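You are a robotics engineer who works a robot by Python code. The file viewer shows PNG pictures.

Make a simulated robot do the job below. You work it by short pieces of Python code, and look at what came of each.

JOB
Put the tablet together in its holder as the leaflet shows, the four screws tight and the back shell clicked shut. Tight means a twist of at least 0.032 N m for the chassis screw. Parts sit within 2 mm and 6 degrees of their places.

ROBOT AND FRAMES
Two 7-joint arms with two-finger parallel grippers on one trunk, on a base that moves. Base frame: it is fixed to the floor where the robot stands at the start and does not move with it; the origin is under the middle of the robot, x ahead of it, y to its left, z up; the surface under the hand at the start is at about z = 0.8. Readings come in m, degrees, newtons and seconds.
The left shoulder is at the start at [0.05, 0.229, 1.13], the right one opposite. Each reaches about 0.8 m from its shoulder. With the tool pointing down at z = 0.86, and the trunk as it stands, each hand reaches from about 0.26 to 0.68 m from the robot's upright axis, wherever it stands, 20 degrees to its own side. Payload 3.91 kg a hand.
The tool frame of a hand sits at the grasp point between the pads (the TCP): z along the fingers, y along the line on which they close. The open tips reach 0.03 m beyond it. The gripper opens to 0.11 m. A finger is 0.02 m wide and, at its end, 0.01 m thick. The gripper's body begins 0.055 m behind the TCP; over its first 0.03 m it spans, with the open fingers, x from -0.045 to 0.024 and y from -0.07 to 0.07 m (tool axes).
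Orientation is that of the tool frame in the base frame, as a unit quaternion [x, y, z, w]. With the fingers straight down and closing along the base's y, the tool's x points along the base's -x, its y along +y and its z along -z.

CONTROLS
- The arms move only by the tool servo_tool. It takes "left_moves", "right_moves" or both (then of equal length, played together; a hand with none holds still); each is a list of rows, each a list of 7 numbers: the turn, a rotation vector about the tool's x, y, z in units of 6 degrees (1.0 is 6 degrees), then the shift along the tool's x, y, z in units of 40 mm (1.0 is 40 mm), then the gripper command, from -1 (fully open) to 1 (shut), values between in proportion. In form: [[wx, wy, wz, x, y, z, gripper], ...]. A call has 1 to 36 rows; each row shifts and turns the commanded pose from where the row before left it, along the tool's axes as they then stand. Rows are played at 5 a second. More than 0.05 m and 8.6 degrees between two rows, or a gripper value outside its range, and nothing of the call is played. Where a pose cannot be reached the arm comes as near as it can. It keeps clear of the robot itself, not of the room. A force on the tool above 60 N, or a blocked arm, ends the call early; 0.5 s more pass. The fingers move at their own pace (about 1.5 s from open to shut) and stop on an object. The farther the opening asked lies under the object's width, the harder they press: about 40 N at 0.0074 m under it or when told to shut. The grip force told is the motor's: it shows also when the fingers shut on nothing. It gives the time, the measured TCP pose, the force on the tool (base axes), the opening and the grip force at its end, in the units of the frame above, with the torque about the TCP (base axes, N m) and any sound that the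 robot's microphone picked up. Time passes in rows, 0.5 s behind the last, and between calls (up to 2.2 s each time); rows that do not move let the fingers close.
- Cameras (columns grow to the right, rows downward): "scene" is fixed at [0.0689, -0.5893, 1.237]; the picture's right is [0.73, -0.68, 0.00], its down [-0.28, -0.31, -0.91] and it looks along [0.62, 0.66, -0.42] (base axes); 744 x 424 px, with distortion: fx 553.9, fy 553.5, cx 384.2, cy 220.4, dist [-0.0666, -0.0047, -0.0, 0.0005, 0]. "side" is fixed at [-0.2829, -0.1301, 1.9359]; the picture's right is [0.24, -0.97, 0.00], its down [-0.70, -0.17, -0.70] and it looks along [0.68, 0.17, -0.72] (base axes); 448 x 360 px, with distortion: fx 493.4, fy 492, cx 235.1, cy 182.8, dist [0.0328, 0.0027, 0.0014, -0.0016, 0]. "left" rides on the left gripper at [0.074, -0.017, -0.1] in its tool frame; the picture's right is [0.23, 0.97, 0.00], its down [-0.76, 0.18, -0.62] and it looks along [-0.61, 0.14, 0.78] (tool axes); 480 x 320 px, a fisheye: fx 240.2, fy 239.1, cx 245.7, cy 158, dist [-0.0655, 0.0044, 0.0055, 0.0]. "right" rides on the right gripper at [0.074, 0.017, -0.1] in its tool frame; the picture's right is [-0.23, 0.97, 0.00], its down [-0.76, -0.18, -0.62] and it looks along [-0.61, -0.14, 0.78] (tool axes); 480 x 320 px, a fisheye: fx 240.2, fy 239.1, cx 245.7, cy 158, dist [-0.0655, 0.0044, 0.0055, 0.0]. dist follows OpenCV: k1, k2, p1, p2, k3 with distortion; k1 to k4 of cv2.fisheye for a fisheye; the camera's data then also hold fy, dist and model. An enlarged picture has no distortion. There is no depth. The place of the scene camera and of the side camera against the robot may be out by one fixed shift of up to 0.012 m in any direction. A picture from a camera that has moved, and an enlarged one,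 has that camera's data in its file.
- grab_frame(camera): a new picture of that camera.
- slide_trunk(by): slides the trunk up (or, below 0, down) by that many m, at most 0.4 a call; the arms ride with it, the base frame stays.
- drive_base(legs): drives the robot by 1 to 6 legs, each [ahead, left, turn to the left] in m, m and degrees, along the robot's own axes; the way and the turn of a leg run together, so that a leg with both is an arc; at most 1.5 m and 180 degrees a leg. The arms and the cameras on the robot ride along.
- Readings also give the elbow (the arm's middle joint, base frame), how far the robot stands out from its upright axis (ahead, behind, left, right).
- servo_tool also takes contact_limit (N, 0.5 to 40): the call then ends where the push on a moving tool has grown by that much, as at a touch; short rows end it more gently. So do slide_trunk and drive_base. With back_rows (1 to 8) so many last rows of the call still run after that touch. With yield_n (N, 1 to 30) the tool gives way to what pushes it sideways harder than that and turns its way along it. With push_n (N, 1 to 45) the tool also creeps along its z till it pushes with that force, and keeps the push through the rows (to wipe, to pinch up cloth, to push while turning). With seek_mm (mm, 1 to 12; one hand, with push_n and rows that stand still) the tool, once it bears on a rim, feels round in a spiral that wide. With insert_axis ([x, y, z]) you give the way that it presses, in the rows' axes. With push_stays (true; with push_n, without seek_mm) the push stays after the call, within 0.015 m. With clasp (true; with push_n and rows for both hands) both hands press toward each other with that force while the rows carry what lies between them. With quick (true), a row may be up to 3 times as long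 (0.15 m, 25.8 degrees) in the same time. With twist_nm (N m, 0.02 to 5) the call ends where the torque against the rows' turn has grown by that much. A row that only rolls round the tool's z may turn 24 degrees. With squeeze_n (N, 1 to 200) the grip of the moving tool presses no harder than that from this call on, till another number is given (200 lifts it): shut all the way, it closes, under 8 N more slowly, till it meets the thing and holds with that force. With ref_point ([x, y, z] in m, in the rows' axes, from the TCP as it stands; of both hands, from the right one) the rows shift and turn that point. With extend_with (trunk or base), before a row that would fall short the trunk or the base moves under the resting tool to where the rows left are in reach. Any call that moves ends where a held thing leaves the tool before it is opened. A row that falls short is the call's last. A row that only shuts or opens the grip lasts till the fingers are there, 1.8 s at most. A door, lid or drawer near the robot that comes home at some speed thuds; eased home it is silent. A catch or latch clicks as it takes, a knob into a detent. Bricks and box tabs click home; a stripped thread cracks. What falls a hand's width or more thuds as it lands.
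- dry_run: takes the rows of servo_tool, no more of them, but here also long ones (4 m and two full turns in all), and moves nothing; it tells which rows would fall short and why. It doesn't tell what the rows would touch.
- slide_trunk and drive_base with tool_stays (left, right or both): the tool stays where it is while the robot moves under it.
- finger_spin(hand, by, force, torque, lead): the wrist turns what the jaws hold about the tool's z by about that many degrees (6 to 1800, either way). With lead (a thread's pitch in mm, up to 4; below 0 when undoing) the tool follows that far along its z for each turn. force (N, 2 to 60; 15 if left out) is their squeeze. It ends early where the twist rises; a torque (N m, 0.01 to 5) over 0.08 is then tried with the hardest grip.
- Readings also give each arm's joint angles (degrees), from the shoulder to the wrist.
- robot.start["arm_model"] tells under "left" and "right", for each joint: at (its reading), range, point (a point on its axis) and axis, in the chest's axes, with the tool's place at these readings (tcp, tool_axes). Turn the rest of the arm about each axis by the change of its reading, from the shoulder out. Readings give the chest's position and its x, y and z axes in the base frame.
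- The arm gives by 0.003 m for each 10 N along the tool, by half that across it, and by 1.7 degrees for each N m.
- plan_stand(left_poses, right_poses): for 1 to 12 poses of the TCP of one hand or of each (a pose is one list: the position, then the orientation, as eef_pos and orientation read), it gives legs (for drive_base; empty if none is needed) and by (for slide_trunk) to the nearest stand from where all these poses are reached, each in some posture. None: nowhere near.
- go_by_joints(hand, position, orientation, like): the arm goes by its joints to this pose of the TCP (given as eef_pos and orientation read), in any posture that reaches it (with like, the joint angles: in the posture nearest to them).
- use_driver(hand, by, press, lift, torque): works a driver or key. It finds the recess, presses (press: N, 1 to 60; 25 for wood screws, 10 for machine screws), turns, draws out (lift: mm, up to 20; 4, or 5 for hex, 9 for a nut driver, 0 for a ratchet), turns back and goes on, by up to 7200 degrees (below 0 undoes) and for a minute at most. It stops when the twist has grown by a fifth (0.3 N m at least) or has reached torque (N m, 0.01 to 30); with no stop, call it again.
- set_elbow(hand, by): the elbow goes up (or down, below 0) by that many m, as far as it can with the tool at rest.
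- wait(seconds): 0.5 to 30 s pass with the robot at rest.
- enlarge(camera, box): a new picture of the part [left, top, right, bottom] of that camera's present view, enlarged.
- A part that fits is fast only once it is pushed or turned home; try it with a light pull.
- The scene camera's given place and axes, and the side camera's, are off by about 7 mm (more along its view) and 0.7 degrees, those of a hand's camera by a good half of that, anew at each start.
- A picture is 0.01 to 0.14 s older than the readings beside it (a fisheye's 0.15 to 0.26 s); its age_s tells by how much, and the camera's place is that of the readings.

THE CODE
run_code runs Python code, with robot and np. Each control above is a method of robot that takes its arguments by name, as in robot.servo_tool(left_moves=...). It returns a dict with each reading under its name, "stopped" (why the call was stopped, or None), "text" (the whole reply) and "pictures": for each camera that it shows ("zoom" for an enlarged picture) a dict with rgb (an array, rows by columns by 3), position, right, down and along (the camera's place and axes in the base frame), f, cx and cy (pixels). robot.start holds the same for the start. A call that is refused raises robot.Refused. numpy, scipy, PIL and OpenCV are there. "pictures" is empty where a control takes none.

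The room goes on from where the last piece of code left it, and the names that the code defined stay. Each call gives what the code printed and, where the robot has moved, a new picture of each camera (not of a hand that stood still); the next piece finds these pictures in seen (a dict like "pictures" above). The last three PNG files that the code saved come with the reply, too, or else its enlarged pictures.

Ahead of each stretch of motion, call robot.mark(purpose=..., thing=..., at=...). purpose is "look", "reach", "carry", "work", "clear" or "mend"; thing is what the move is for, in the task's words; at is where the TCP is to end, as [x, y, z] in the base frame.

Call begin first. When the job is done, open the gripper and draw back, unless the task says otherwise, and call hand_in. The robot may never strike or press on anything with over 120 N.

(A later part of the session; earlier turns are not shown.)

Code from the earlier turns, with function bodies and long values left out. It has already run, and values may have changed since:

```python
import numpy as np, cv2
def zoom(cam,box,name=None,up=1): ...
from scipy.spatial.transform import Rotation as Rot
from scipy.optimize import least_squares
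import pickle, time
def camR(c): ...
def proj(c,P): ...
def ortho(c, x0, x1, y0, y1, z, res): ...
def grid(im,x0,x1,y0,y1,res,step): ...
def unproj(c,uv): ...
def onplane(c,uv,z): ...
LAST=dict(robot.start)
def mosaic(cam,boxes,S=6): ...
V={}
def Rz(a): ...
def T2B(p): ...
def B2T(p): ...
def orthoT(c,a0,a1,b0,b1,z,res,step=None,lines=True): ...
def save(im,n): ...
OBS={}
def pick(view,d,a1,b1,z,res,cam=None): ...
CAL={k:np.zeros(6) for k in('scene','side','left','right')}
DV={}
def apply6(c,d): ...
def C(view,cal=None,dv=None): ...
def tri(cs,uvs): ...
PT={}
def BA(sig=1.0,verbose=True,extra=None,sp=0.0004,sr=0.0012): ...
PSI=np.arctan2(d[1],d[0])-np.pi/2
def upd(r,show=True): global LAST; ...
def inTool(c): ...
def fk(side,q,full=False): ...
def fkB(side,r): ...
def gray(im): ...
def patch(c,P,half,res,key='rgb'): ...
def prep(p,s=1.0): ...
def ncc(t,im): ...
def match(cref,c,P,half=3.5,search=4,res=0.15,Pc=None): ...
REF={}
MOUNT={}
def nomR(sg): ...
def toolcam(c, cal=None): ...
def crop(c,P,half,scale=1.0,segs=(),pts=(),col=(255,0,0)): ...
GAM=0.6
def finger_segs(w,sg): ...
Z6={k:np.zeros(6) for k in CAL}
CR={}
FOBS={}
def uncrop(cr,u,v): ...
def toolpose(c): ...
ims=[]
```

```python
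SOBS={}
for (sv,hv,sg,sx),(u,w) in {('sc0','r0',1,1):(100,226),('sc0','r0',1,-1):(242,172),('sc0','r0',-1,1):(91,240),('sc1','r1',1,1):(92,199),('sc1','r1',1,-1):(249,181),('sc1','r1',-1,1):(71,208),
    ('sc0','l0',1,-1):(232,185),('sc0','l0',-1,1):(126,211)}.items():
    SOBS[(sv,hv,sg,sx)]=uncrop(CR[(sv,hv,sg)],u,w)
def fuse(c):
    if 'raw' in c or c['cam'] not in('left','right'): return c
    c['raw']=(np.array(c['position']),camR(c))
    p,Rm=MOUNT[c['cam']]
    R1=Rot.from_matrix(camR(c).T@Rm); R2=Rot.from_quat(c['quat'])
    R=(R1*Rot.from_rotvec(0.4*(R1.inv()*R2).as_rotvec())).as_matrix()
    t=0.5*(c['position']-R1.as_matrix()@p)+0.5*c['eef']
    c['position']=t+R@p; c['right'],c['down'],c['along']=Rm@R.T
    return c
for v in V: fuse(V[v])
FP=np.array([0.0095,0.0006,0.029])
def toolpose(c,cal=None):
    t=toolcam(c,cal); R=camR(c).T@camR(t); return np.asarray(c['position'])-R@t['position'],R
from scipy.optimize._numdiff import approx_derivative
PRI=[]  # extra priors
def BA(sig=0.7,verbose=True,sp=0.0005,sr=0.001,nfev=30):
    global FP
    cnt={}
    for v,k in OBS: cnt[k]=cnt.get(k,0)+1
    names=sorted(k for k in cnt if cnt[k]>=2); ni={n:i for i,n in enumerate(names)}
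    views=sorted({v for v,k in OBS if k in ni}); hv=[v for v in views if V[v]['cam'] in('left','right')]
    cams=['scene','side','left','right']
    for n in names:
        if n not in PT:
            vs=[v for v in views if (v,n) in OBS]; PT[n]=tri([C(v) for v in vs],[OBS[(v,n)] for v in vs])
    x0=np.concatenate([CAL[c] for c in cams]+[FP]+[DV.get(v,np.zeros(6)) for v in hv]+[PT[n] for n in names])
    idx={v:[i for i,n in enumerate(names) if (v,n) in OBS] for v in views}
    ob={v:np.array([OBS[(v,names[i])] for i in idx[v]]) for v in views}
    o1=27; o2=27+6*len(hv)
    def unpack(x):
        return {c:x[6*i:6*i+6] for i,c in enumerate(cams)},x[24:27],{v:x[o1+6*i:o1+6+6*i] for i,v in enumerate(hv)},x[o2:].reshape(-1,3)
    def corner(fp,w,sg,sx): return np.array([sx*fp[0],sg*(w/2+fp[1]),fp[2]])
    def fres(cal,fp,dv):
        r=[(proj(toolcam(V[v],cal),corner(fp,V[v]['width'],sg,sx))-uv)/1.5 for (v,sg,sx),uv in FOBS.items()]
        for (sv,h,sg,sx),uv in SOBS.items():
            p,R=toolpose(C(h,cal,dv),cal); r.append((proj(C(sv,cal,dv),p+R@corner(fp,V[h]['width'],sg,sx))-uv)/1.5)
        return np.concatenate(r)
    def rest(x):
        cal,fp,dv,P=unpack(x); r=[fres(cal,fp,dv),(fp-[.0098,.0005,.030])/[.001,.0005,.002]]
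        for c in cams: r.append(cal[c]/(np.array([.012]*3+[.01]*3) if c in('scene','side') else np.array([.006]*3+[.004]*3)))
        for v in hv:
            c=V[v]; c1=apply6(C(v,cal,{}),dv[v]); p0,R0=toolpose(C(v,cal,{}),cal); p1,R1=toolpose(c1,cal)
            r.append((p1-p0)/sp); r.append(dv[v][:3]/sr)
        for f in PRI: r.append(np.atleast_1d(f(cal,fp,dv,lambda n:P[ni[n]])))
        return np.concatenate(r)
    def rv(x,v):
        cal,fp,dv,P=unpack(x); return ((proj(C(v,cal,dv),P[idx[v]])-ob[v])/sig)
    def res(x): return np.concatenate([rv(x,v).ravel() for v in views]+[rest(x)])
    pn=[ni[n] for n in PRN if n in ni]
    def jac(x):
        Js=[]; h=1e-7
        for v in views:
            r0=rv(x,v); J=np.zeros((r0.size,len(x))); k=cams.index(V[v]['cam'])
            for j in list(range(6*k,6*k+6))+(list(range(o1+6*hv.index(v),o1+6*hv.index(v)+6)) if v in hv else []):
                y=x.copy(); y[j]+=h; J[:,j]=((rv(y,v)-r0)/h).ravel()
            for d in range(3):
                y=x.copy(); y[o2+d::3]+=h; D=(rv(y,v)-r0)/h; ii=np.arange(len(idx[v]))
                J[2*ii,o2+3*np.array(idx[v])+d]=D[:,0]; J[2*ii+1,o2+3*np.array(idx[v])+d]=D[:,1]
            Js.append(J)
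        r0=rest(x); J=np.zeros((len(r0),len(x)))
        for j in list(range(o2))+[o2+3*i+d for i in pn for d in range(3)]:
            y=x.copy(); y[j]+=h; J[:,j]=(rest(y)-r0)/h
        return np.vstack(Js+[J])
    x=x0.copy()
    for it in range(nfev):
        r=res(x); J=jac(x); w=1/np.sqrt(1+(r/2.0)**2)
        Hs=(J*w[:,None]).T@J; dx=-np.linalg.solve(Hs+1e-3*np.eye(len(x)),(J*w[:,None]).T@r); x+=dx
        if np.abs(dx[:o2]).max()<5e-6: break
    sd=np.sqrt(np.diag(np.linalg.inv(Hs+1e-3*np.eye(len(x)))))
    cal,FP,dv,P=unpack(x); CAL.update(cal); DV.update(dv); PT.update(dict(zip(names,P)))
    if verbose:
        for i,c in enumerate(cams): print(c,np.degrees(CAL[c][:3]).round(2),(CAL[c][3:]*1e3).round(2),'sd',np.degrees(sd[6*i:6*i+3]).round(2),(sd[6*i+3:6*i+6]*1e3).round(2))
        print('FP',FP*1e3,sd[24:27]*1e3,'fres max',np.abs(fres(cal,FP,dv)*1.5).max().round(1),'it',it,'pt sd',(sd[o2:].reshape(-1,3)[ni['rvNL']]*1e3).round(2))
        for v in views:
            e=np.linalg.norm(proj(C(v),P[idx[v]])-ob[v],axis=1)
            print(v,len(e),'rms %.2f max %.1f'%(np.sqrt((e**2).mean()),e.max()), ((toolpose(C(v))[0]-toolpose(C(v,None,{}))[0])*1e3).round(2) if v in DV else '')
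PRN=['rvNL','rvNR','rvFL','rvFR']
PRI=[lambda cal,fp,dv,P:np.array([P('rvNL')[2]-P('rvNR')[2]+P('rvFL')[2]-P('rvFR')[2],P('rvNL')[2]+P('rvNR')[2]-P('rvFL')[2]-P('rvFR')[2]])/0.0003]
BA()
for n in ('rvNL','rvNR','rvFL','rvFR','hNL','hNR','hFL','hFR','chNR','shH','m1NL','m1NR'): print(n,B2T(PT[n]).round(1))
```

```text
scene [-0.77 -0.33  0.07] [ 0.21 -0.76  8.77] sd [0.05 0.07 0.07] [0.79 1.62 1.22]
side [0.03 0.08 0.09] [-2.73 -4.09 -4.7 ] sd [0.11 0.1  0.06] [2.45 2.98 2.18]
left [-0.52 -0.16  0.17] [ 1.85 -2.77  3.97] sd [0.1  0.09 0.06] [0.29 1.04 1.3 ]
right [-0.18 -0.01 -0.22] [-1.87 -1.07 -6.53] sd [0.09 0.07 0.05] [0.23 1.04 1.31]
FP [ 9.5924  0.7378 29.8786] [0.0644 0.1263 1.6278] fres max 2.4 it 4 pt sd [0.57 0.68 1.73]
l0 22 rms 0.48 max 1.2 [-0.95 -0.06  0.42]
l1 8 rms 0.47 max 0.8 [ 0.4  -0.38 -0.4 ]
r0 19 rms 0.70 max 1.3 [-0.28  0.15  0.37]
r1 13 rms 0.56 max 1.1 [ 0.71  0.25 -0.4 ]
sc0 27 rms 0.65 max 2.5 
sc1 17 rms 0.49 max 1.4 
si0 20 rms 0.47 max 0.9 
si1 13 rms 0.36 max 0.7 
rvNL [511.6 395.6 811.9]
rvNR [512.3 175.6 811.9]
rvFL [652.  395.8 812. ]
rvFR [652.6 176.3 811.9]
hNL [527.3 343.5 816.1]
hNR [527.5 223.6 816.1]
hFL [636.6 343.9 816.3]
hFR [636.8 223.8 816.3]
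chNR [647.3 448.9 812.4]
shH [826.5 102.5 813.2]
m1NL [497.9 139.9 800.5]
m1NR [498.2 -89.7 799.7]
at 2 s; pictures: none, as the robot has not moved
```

```python
def autofeat(ref,a0,a1,b0,b1,views,n=80,z0=812,tag='',mind=9):
    res=0.2; c=C(ref); im=prep(orthoT(c,a0,a1,b0,b1,z0,res),1.5)
    pts=cv2.goodFeaturesToTrack(im,n,0.03,mind/res,blockSize=15)
    k=0; cs={v:C(v) for v in views}
    for x,y in pts[:,0]:
        P=np.array([a1-y*res,b1-x*res,z0]); uv=proj(c,T2B(P))
        zs=np.arange(799,823,1.0); sc=np.zeros((len(zs),len(views)))
        t=patch(c,P,3,0.25)
        if t is None: continue
        for i,z in enumerate(zs):
            Q=B2T(onplane(c,uv,z/1e3)); t=patch(c,Q,3,0.25)
            if t is None: continue
            t=prep(t,1.2)
            for j,v in enumerate(views):
                p=patch(cs[v],Q,4,0.25)
                if p is not None: sc[i,j]=cv2.matchTemplate(prep(p,1.2),t,cv2.TM_CCOEFF_NORMED).max()
        tot=np.maximum(sc-0.7,0).sum(1); i=tot.argmax()
        if (sc[i]>0.88).sum()<3: continue
        Q=B2T(onplane(c,uv,zs[i]/1e3)); ob={ref:uv}
        for v in views:
            m=match(c,cs[v],Q,half=3,search=2)
            if m and m[0]>0.9: ob[v]=m[1]
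        if len(ob)<4: continue
        cc={**cs,ref:c}; X=tri([cc[v] for v in ob],list(ob.values()))
        ob={v:u for v,u in ob.items() if np.linalg.norm(proj(cc[v],X)-u)<2.5}
        if len(ob)<4 or ref not in ob: continue
        nm='%s%s_%d'%(ref,tag,k); k+=1; REF[nm]=ref; PT[nm]=X
        for v,u in ob.items(): OBS[(v,nm)]=u
    return k
allv=['l0','l1','r0','r1','sc0','sc1','si0','si1']
t=time.time()
for ref,box in (('l0',(500,660,165,405)),('l1',(495,775,420,600)),('l1',(680,775,165,415)),('r1',(495,640,-90,140)),('l1',(615,850,-90,140))):
    print(ref,autofeat(ref,*box,[v for v in allv if v!=ref],n=45,tag='_%d'%box[0]),time.time()-t)
BA()
for (v,n) in list(OBS):
    if np.linalg.norm(proj(C(v),PT[n])-OBS[(v,n)])>1.6: del OBS[(v,n)]
BA()
for n in ('rvNL','rvNR','rvFL','rvFR','hNL','hNR','hFL','hFR','chNR','shH','m1NL','m1NR','m3FR'): print(n,B2T(PT[n]).round(1))
```

```text
l0 13 20.85254669189453
l1 15 36.91652584075928
l1 25 59.19626259803772
r1 23 78.80657911300659
l1 10 92.86209893226624
scene [-0.77 -0.33  0.04] [ 0.13 -0.8   9.5 ] sd [0.05 0.06 0.07] [0.74 1.6  1.15]
side [0.03 0.09 0.08] [-2.71 -4.05 -3.43] sd [0.07 0.07 0.05] [1.72 2.03 1.98]
left [-0.46 -0.2   0.14] [ 2.   -2.58  4.06] sd [0.08 0.07 0.05] [0.23 1.03 1.29]
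right [-0.15  0.   -0.22] [-1.9 -1.  -6.3] sd [0.09 0.07 0.05] [0.22 1.03 1.29]
FP [ 9.5802  0.6717 29.8244] [0.0631 0.109  1.6251] fres max 2.9 it 4 pt sd [0.54 0.6  1.72]
l0 93 rms 0.59 max 2.6 [-1.03 -0.04  0.43]
l1 65 rms 0.39 max 1.5 [ 0.57 -0.58 -0.54]
r0 63 rms 0.71 max 2.1 [-0.43  0.24  0.47]
r1 70 rms 0.67 max 2.4 [ 0.77  0.3  -0.38]
sc0 89 rms 0.49 max 2.7 
sc1 86 rms 0.39 max 1.1 
si0 82 rms 0.38 max 1.0 
si1 68 rms 0.31 max 1.1 
scene [-0.77 -0.33  0.04] [ 0.14 -0.82  9.52] sd [0.05 0.06 0.07] [0.74 1.6  1.15]
side [0.02 0.09 0.08] [-2.67 -4.23 -3.38] sd [0.07 0.07 0.05] [1.72 2.03 1.98]
left [-0.45 -0.2   0.14] [ 2.01 -2.55  4.08] sd [0.08 0.07 0.05] [0.23 1.03 1.29]
right [-0.15  0.   -0.21] [-1.91 -1.01 -6.19] sd [0.09 0.07 0.05] [0.22 1.03 1.29]
FP [ 9.5741  0.6492 29.8181] [0.063  0.109  1.6248] fres max 2.8 it 2 pt sd [0.54 0.6  1.72]
l0 92 rms 0.52 max 1.4 [-0.99 -0.02  0.47]
l1 65 rms 0.38 max 1.5 [ 0.56 -0.59 -0.55]
r0 60 rms 0.61 max 1.6 [-0.43  0.22  0.46]
r1 67 rms 0.51 max 1.4 [ 0.74  0.31 -0.39]
sc0 88 rms 0.35 max 1.4 
sc1 86 rms 0.35 max 0.9 
si0 82 rms 0.39 max 1.0 
si1 68 rms 0.33 max 1.3 
rvNL [511.5 395.1 812.2]
rvNR [512.2 175.4 812.2]
rvFL [651.8 395.3 812.4]
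rvFR [652.4 176.1 812.3]
hNL [527.3 343.1 816.4]
hNR [527.5 223.4 816.3]
hFL [636.4 343.5 816.6]
hFR [636.6 223.6 816.6]
chNR [647.  448.2 812.8]
shH [826.  102.4 813.7]
m1NL [497.9 139.7 800.9]
m1NR [498.1 -89.7 800.3]
m3FR [777.8 171.5 800.8]
at 2 s; pictures: none, as the robot has not moved
```

```python
def setpsi():
    global PSI
    d=PT['rvNL']-PT['rvNR']+PT['rvFL']-PT['rvFR']+PT['hNL']-PT['hNR']+PT['hFL']-PT['hFR']
    e=PT['rvFL']-PT['rvNL']+PT['rvFR']-PT['rvNR']+PT['hFL']-PT['hNL']+PT['hFR']-PT['hNR']
    PSI=(0.65*(np.arctan2(d[1],d[0])-np.pi/2)+0.35*np.arctan2(e[1],e[0])); print('psi',np.degrees(PSI))
setpsi()
for n in ('rvNL','rvNR','rvFL','rvFR','hNL','hNR','hFL','hFR'): print(n,B2T(PT[n]).round(2))
def enh(im,lo=2,hi=99.5):
    a,b=np.percentile(im,lo),np.percentile(im,hi); return np.clip((im.astype(float)-a)/(b-a)*255,0,255).astype(np.uint8)
GAM=1.0
c=C('sc1')
im1,cr1=crop(c,T2B([555,197,815]),150,4.6); im2,cr2=crop(c,T2B([612,197,815]),150,4.6)
save(np.vstack([im1[400:1000],im2[400:1000]]),'a.png')
im1,cr3=crop(c,T2B([555,374,815]),130,5.3); im2,cr4=crop(c,T2B([612,374,815]),130,5.3)
save(np.vstack([im1[420:940],im2[420:940]]),'b.png')
save(np.hstack([enh(orthoT(C(v),515,650,b0,b0+32,815.3,0.125,5,lines=False)) for v,b0 in(('l0',360),('l1',360),('r1',180),('r0',180),('si1',180))]),'c.png')
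```

```text
psi -24.392377768259937
rvNL [512.57 393.69 812.23]
rvNR [512.72 173.98 812.23]
rvFL [652.82 393.49 812.36]
rvFR [652.86 174.29 812.27]
hNL [528.18 341.71 816.4 ]
hNR [528.09 221.95 816.35]
hFL [637.29 341.75 816.64]
hFR [637.17 221.83 816.63]
at 2 s; pictures: a.png, b.png, c.png
```

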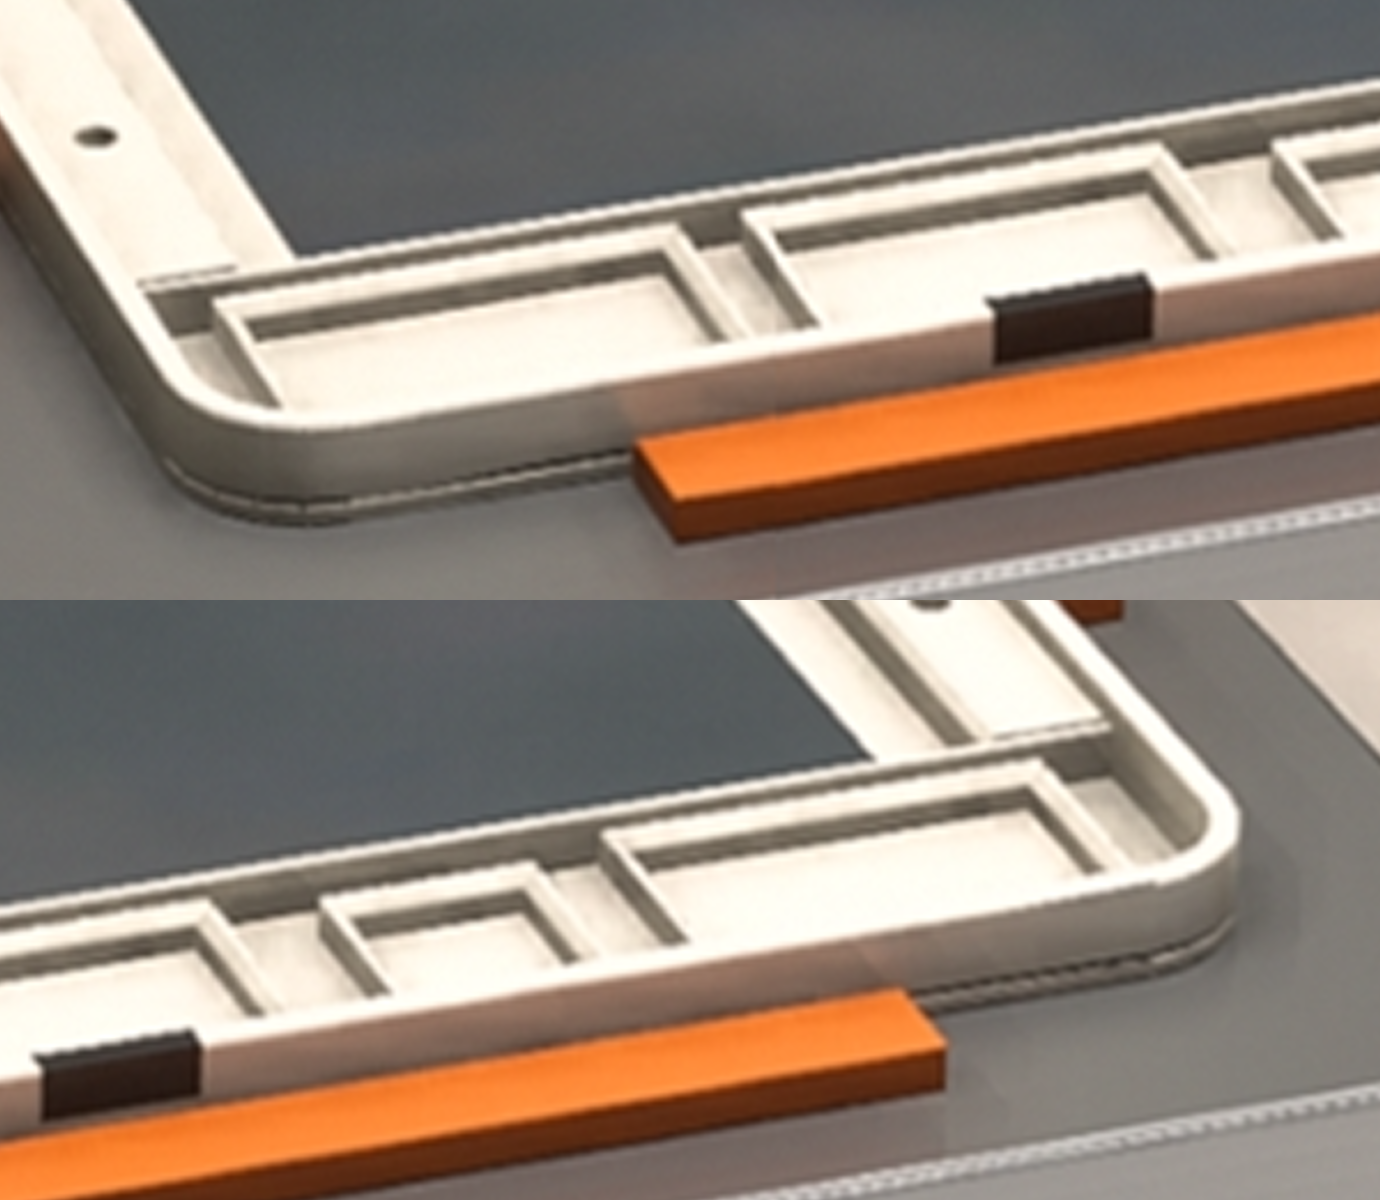

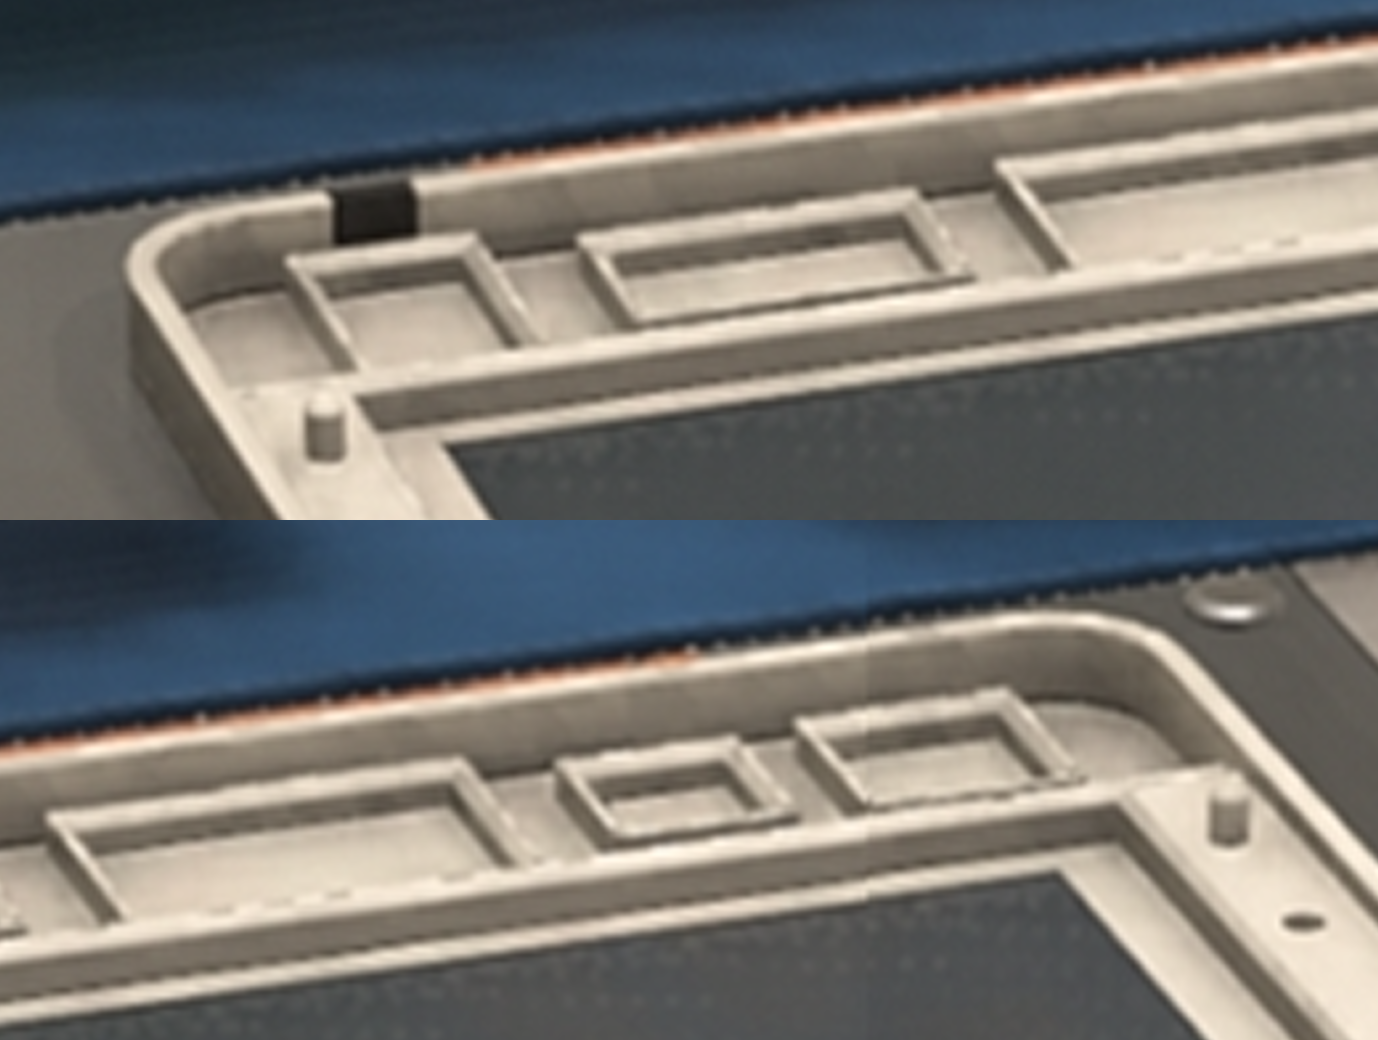

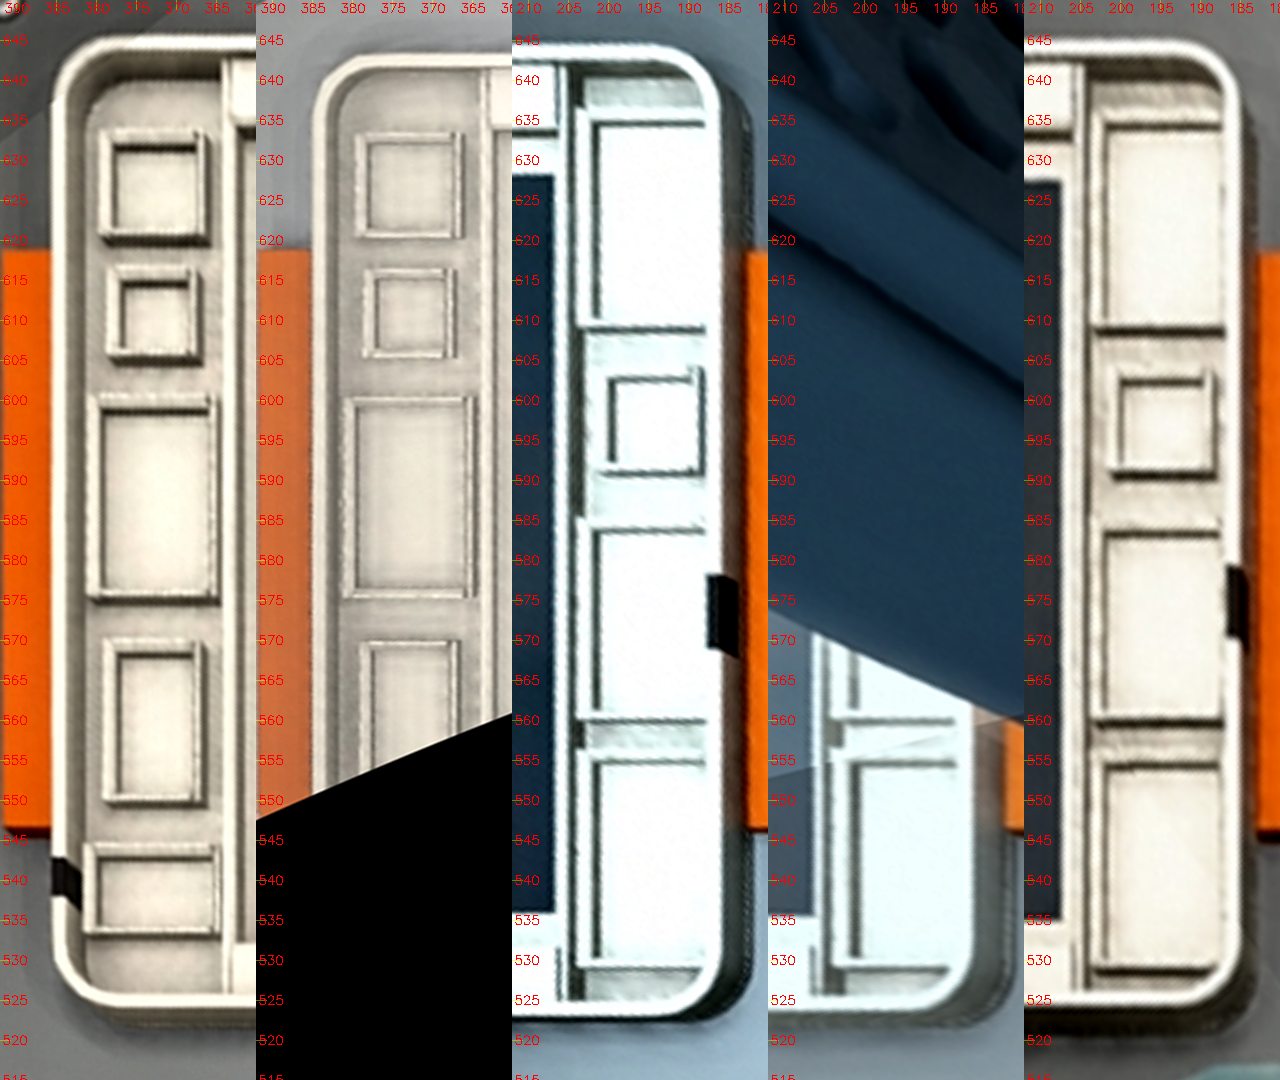

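```python
c=C('sc1')
PL=dict(ant=(533,112,805),spk1=(517,70,815),jack=(517,16,815),cam=(517,-13,816),usb=(517,-56,815),red=(571,114,815),pur=(571,79,815),org=(551,28,804),spk2=(578,-18,810),can=(571,-56,813),flex=(620,-10,808),scr=(628,99,813))
ims=[];CRP={}
for k,p in PL.items():
    im,CRP[k]=crop(c,T2B(p),68,2.6); cv2.putText(im,k,(4,16),0,0.6,(255,255,0),1); ims.append(im)
save(np.vstack([np.hstack(ims[i:i+4]) for i in(0,4,8)]),'a.png')
save(orthoT(C('r1'),500,595,-75,130,816,0.15,10,lines=False),'b.png')
save(orthoT(C('r0'),500,595,-75,130,816,0.15,10,lines=False),'c.png')
```

```text
at 2 s; pictures: a.png, b.png, c.png
```

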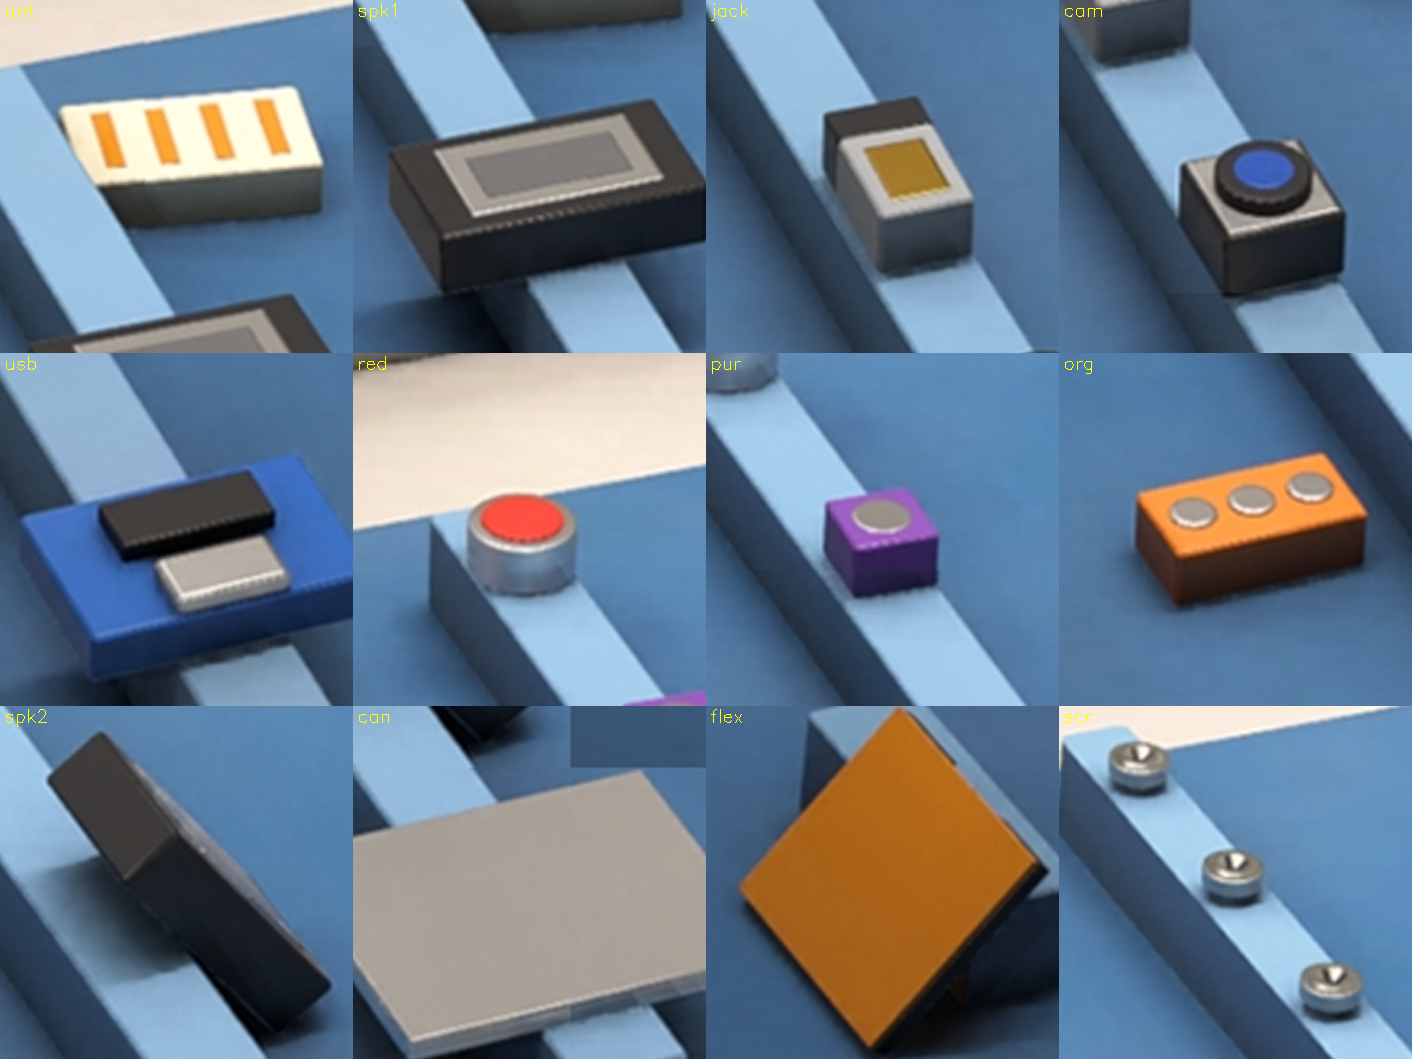

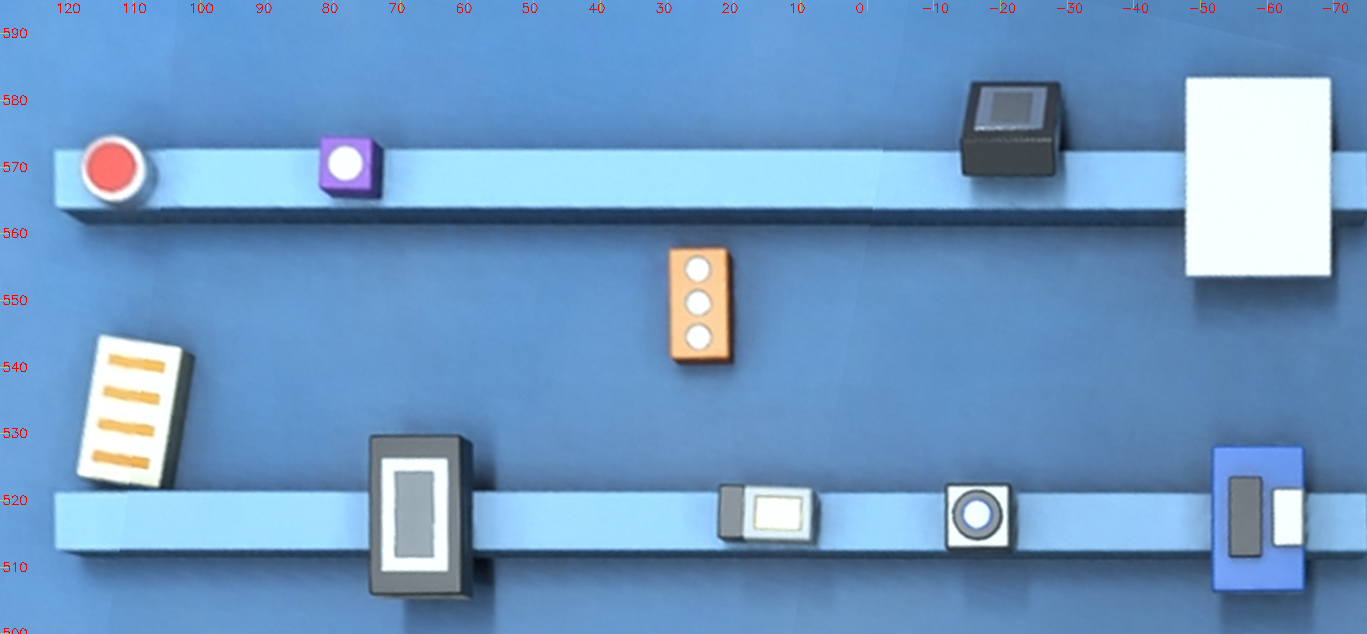

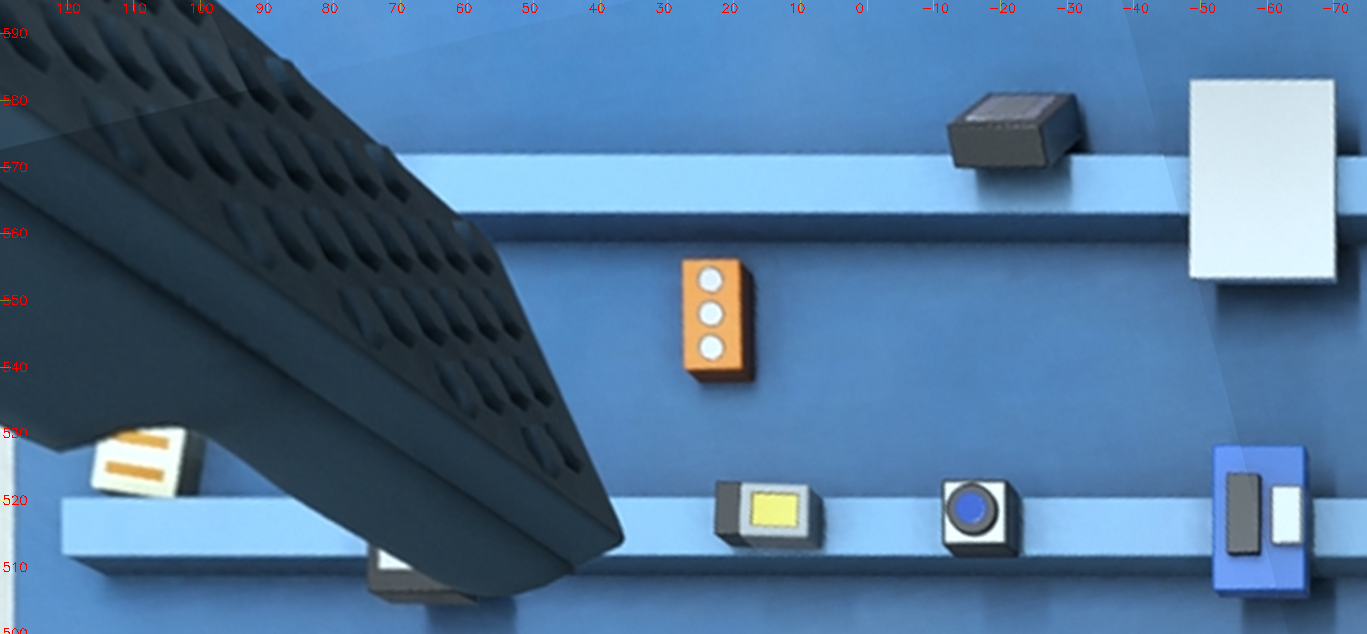

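```python
from scipy.ndimage import map_coordinates, gaussian_filter1d
def boxR(p): return Rot.from_euler('ZYX',[p.get('yaw',0),p.get('pitch',0),p.get('roll',0)],degrees=True).as_matrix()
def box_edges(p):
    # p: a,b,z = middle of the top face (mm, table axes); la,lb,h
    R=boxR(p); o=np.array([p['a'],p['b'],p['z']]); x,y,h=p['la']/2,p['lb']/2,p['h']; E=[]
    if p.get('round'):
        N=12
        for i in range(N):
            t0,t1=2*np.pi*i/N,2*np.pi*(i+1)/N; n=[np.cos((t0+t1)/2),np.sin((t0+t1)/2),0]; k=x*1.012
            for zz,nz in((0,1),(-h,-1)): E.append(([k*np.cos(t0),k*np.sin(t0),zz],[k*np.cos(t1),k*np.sin(t1),zz],n,[0,0,nz]))
    else:
        for s in(1,-1):
            for zz,nz in((0,1),(-h,-1)):
                E.append(([s*x,-y,zz],[s*x,y,zz],[s,0,0],[0,0,nz])); E.append(([-x,s*y,zz],[x,s*y,zz],[0,s,0],[0,0,nz]))
            for s2 in(1,-1): E.append(([s*x,s2*y,0],[s*x,s2*y,-h],[s,0,0],[0,s2,0]))
    if p.get('toponly'): E=[e for e in E if e[3][2]==1]
    E=np.array(E,float)@R.T; E[:,:2]+=o
    return E
def visible(c,E,W=None):
    W=W or T2B; pos=np.asarray(c['position']); m=W((E[:,0]+E[:,1])/2); d=pos-m; d/=np.linalg.norm(d,axis=1,keepdims=True)
    o=W(np.zeros(3)); n1=(W(E[:,2])-o)*1e3; n2=(W(E[:,3])-o)*1e3
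    return (n1*d).sum(1),(n2*d).sum(1)
def fit_edges(model,p,free,cams,search=(8,4,2.5),W=None,minpx=3.0,step=4,prior=None,verbose=True,thr=4,mask=None):
    W=W or T2B; p=dict(p); p0=dict(p)
    for sr in search:
        E=model(p); S=[]
        for c in cams:
            f1,f2=visible(c,E,W); rows=[]
            for i,e in enumerate(E):
                if max(f1[i],f2[i])<0.02: continue
                A,B=proj(c,W(e[:2])); L=np.linalg.norm(B-A)
                if L<4: continue
                # skip the edges of a side face seen so thin that they merge
                if 'h' in p and abs(e[3]@boxR(p)[:,2])>0.9:
                    th=np.linalg.norm(np.cross(np.r_[(B-A)/L,0],np.r_[proj(c,W(e[0]+boxR(p)[:,2]*p['h']))-A,0]))
                    if f1[i]>0 and th<minpx and (e[3]@boxR(p)[:,2]>0): continue
                n=max(1,int(L*0.8/step)); ts=(np.arange(n)+.5)/n*0.8+0.1
                X=e[0]+ts[:,None]*(e[1]-e[0]); uv=proj(c,W(X)); tn=proj(c,W(X+1e-3*(e[1]-e[0])))-uv; tn/=np.linalg.norm(tn,axis=1,keepdims=True); nr=np.stack([-tn[:,1],tn[:,0]],1)
                o=np.arange(-sr-3,sr+3.01,0.25); prof=0
                for k in(-1.5,0,1.5):
                    q=(uv[:,None]+o[None,:,None]*nr[:,None]+k*tn[:,None]).astype(np.float32)
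                    prof=prof+cv2.remap(c['rgb'],q[...,0],q[...,1],cv2.INTER_CUBIC).astype(float)/3
                g=np.linalg.norm(gaussian_filter1d(prof,3,axis=1,order=1),axis=2)*4
                pk=(g[:,1:-1]>=g[:,2:])&(g[:,1:-1]>g[:,:-2]); gw=np.where(pk&(np.abs(o[1:-1])<=sr),g[:,1:-1]**0.7*np.exp(-0.5*(o[1:-1]/(0.8*sr))**2),0); j=gw.argmax(1)+1
                for m in range(n):
                    if gw[m].max()<=0 or g[m,j[m]]<thr: continue
                    if mask is not None and not mask(c,X[m]): continue
                    if 'ok' in c and not c['ok'][int(np.clip(uv[m,1],0,c['ok'].shape[0]-1)),int(np.clip(uv[m,0],0,c['ok'].shape[1]-1))]: continue
                    a,b,d=g[m,j[m]-1:j[m]+2]; off=o[j[m]]+0.25*(a-d)/(2*(a-2*b+d)-1e-9)
                    rows.append((i,ts[m],*(uv[m]+off*nr[m]),*nr[m],min(1,g[m,j[m]]/20)))
            S.append(np.array(rows).reshape(-1,7))
        def res(x):
            q={**p,**dict(zip(free,x))}; E=model(q); r=[]
            for c,s in zip(cams,S):
                if len(s)==0: continue
                i=s[:,0].astype(int); X=E[i,0]+s[:,1:2]*(E[i,1]-E[i,0])
                r.append(((proj(c,W(X))-s[:,2:4])*s[:,4:6]).sum(1)*np.sqrt(s[:,6]))
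            r.append([(q[k]-p0[k])/((prior or {}).get(k,20.)) for k in free])
            return np.concatenate(r)
        sol=least_squares(res,[p.get(k,0) for k in free],loss='cauchy',f_scale=0.7 if sr<5 else 2.0)
        p.update(dict(zip(free,map(float,sol.x))))
    p['med']=float(np.median(np.abs(sol.fun))); p['n']=len(sol.fun)
    if verbose: print({k:round(p[k],2) for k in list(free)+['med','n']})
    return p
def segs_of(c,E,W=None):
    W=W or T2B; f1,f2=visible(c,E,W); return [(W(e[0]),W(e[1])) for e,a,b in zip(E,f1,f2) if max(a,b)>0]
def B_(a,b,z,la,lb,h,**k): return dict(dict(a=a,b=b,z=z,la=la,lb=lb,h=h,yaw=0,pitch=0,roll=0),**k)
PART=dict(ant=B_(534.5,114.5,806.5,22,12.5,5,yaw=-9),spk1=B_(518,67,816.5,24,14,5),jack=B_(518,14.3,816.5,8,13.5,5),cam=B_(517.7,-16.5,816.5,9.5,9.5,5),usb=B_(517.6,-58.3,815,22,13,3.5),
 red=B_(570,113.2,816.5,9,9,5,round=1),pur=B_(570.5,78,816.5,8,8,5),org=B_(552,25,806.5,17,9,5),can=B_(569.5,-58.5,813.5,30,22,2),spk2=B_(581,-21,812,24,14,5,pitch=55),flex=B_(618,-13,808,20,22,1.5,pitch=-32))
cs=[C(v) for v in('sc1','r0','r1','si1','l0')]
for k in PART:
    print(k,end=' '); fr=['a','b','z','la','h']+([] if k=='red' else ['lb','yaw'])+(['pitch','roll'] if k in('spk2','flex') else [])
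    cc=[c for c,v in zip(cs,('sc1','r0','r1','si1','l0')) if not(v=='r0' and k in('ant','spk1','red','pur'))]
    PART[k]=fit_edges(box_edges,PART[k],fr,cc,search=(8,5,3,2),prior=dict(h=1,z=1))
def panel(cs,p,half,size,model=box_edges,W=None):
    W=W or T2B; out=[]
    for c in cs:
        P=W([p['a'],p['b'],p['z']]); px=np.linalg.norm(proj(c,P+1e-3*np.asarray(c['right']))-proj(c,P))
        h=int(half*px); im,_=crop(c,P,h,size/2/h+1e-6,segs_of(c,model(p),W)); out.append(im[:size,:size])
    return out
ims=[np.vstack(panel([cs[0],cs[2]],PART[k],max(PART[k]['la'],PART[k]['lb'])*0.6+3,230)) for k in PART]; ims.append(ims[0]*0)
save(np.vstack([np.hstack(ims[:6]),np.hstack(ims[6:])]),'a.png')
```

```text
ant {'a': 535.22, 'b': 114.66, 'z': 807.19, 'la': 21.5, 'h': 5.23, 'lb': 12.92, 'yaw': -9.44, 'med': 0.23, 'n': 240}
spk1 {'a': 517.73, 'b': 67.24, 'z': 817.56, 'la': 23.64, 'h': 5.71, 'lb': 13.58, 'yaw': 0.21, 'med': 0.37, 'n': 297}
jack {'a': 518.03, 'b': 15.16, 'z': 817.47, 'la': 7.68, 'h': 6.08, 'lb': 14.08, 'yaw': -2.72, 'med': 0.37, 'n': 210}
cam {'a': 517.44, 'b': -17.0, 'z': 817.98, 'la': 9.01, 'h': 6.78, 'lb': 9.36, 'yaw': 0.35, 'med': 0.43, 'n': 173}
usb {'a': 517.51, 'b': -58.53, 'z': 815.53, 'la': 21.48, 'h': 3.68, 'lb': 13.64, 'yaw': 0.04, 'med': 0.35, 'n': 254}
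red {'a': 569.61, 'b': 112.89, 'z': 816.64, 'la': 9.9, 'h': 5.0, 'med': 0.31, 'n': 77}
pur {'a': 570.18, 'b': 77.77, 'z': 817.21, 'la': 7.62, 'h': 5.19, 'lb': 7.75, 'yaw': -2.66, 'med': 0.28, 'n': 125}
org {'a': 551.78, 'b': 27.08, 'z': 807.17, 'la': 16.67, 'h': 5.54, 'lb': 8.84, 'yaw': 0.78, 'med': 0.33, 'n': 251}
can {'a': 569.45, 'b': -58.68, 'z': 813.58, 'la': 29.88, 'h': 1.86, 'lb': 21.93, 'yaw': -0.01, 'med': 0.25, 'n': 325}
spk2 {'a': 579.58, 'b': -21.64, 'z': 814.25, 'la': 24.37, 'h': 6.24, 'lb': 13.7, 'yaw': -2.01, 'pitch': 53.47, 'roll': -2.28, 'med': 0.47, 'n': 252}
flex {'a': 618.58, 'b': -12.34, 'z': 811.05, 'la': 20.07, 'h': 0.21, 'lb': 21.96, 'yaw': -0.11, 'pitch': -48.73, 'roll': -0.27, 'med': 0.23, 'n': 264}
at 2 s; pictures: a.png
```

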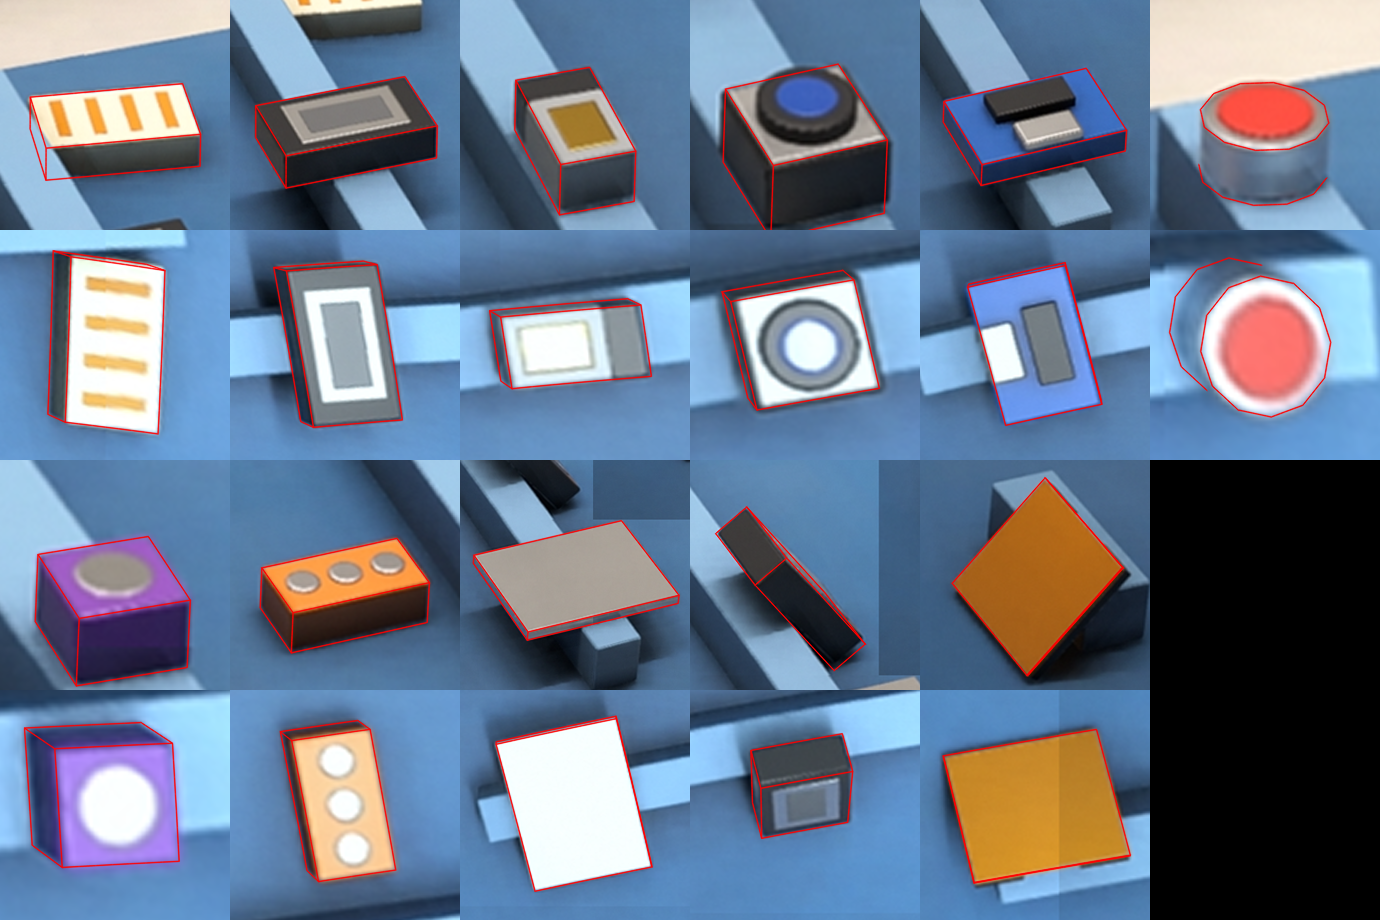

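```python
from scipy.spatial.transform import Slerp
TIP=FP[2]*1e3
def RT(yaw=0,pitch=0,roll=0):
    # tool down, x toward the robot, y to the left; then turned in table axes
    return Rz(PSI)@Rot.from_euler('ZYX',[yaw,pitch,roll],degrees=True).as_matrix()@np.diag([-1.,1,-1])
def eul(R): return Rot.from_matrix(Rz(PSI).T@R@np.diag([-1.,1,-1])).as_euler('ZYX',degrees=True)
def tcp_of(tip,R): return T2B(tip)-R[:,2]*TIP/1e3
def tip_of(p,R): return B2T(p+R[:,2]*TIP/1e3)
CMD={'left':toolpose(C('l1')),'right':toolpose(C('r1'))}
GR={'left':110.,'right':110.}
def gcmd(w): return float(np.clip(1-2*w/110.,-1,1))
def curve(P,rad):
    # polyline with rounded corners, densely sampled; returns points and waypoint parameter
    P=[np.array(p,float) for p in P]; out=[P[0]]; par=[0.]
    def line(a,b,s0,s1):
        for t in np.linspace(0,1,30)[1:]: out.append(a+t*(b-a)); par.append(s0+t*(s1-s0))
    cur=P[0]; sc=0.
    for i in range(1,len(P)-1):
        l0=np.linalg.norm(P[i]-P[i-1])+1e-9; l1=np.linalg.norm(P[i+1]-P[i])+1e-9
        f0=min(rad/l0,0.75 if i==1 else 0.5); f1=min(rad/l1,0.75 if i==len(P)-2 else 0.5)
        a=P[i]+(P[i-1]-P[i])*f0; b=P[i]+(P[i+1]-P[i])*f1
        line(cur,a,sc,i-f0)
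        for t in np.linspace(0,1,30)[1:]: out.append((1-t)**2*a+2*t*(1-t)*P[i]+t*t*b); par.append(i-f0+t*(f0+f1))
        cur=b; sc=i+f1
    line(cur,P[-1],sc,len(P)-1.)
    return np.array(out),np.array(par)
def plan(side,wps,n=None,v=36.,wv=6.,rad=30.,ease=True):
    # wps: (tip in table mm, R or None, opening mm or None); returns poses per row
    p0,R0=CMD[side]; P=[tip_of(p0,R0)]; Rs=[R0]; G=[GR[side]]
    for w in wps:
        P.append(np.array(w[0],float)); Rs.append(Rs[-1] if len(w)<2 or w[1] is None else w[1]); G.append(G[-1] if len(w)<3 or w[2] is None else w[2])
    X,par=curve(P,rad); par=np.clip(par,0,len(P)-1); sl=Slerp(np.arange(len(P)),Rot.from_matrix(np.array(Rs))); RR=sl(par)
    ds=np.maximum(np.linalg.norm(np.diff(X,axis=0),axis=1)/v,np.degrees((RR[:-1].inv()*RR[1:]).magnitude())/wv)+1e-9
    s=np.r_[0,np.cumsum(ds)]; L=s[-1]
    nmin=int(np.ceil(L+(2.5 if L>1 else 1+1.5*L))) if ease else max(1,int(np.ceil(L)))
    n=max(n or 0,nmin); t=(np.arange(n)+.5)/n
    vel=np.minimum(1,np.minimum((np.arange(n)+.6)/2.6,(n-np.arange(n)-.5)/3.2)) if ease else np.ones(n)
    q=np.cumsum(vel)/vel.sum()*L
    pi=np.clip(np.interp(q,s,par),0,len(P)-1); Xi=np.stack([np.interp(q,s,X[:,k]) for k in range(3)],1); Ri=sl(pi).as_matrix()
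    Gi=np.interp(pi,np.arange(len(P)),G)
    return [(tcp_of(x,R),R,g) for x,R,g in zip(Xi,Ri,Gi)]
def rows_of(side,poses):
    p,R=CMD[side]; rows=[]
    for p1,R1,g in poses:
        rows.append([*map(float,np.degrees(Rot.from_matrix(R.T@R1).as_rotvec())/6),*map(float,R.T@(p1-p)/0.04),gcmd(g)]); p,R=p1,R1
    return rows
def reading(side,r=None):
    r=r or LAST; return np.array(r[side+'_eef_pos']),Rot.from_quat(r[side+'_orientation']).as_matrix()
def hold(side,n,g=None,after=None):
    p,R,g0=after[-1] if after else (*CMD[side],GR[side]); return [(p,R,g0 if g is None else g)]*n
def play(left=None,right=None,dry=False,**kw):
    D={s:list(p) for s,p in(('left',left),('right',right)) if p}
    n=max(len(p) for p in D.values())
    for s in D: D[s]=D[s]+[D[s][-1]]*(n-len(D[s]))
    args={s+'_moves':rows_of(s,p) for s,p in D.items()}
    if dry:
        r=robot.dry_run(**args); print(n,'rows:',r['text']); return r
    r=upd(robot.servo_tool(**args,**kw),False)
    for s in D:
        CMD[s]=D[s][-1][:2]; GR[s]=D[s][-1][2]
    report(r,list(D),n); return r
STD=('time','left_','right_','trunk travel','robot x','stands out','chest ')
def report(r,sides,n=0):
    ex=[l for l in r['text'].split('\n') if not l.startswith(STD)]
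    print('t',r['time'],'rows',n,'stopped:',r['stopped'],ex)
    for s in sides:
        p,R=reading(s,r)
        print(' ',s,'tip',tip_of(p,R).round(1),'cmd',tip_of(*CMD[s]).round(1),'ypr',eul(R).round(1),'F',(B2T(r[s+'_wrist_force'])/1e3).round(1),'M',(B2T(r[s+'_torque'])/1e3).round(2),'w',round(r[s+'_width']*1e3,1),'grip',r[s+'_grasp_force'],'q',np.round(r[s+'_joint angles']).astype(int))
for s in CMD: print(s,tip_of(*CMD[s]),eul(CMD[s][1]))
p=PART['pur']
pr=plan('right',[([p['a']-3,p['b']-5,880],RT(p['yaw']),16),([p['a'],p['b'],p['z']+8],RT(p['yaw']),16)])
pl=plan('left',[([670,540,990],RT(0),110)],n=len(pr))
play(pl,pr,dry=True)
```

```text
left [ 662.7023  284.0031 1021.9555] [-0.7235 -0.0427  0.0091]
right [ 545.8895  -61.8984 1020.0673] [-0.6514 -0.0849  0.0041]
10 rows: right hand would fall short: row 9, 10 (row 9: joint 1, 2 at its end (1 is at the shoulder); short by 0.01 m and 0.0 degrees; another posture of the arm reaches the last pose; with extend_with the robot looks for a place from which the rows are in reach)
at 2 s; pictures: scene, side
```

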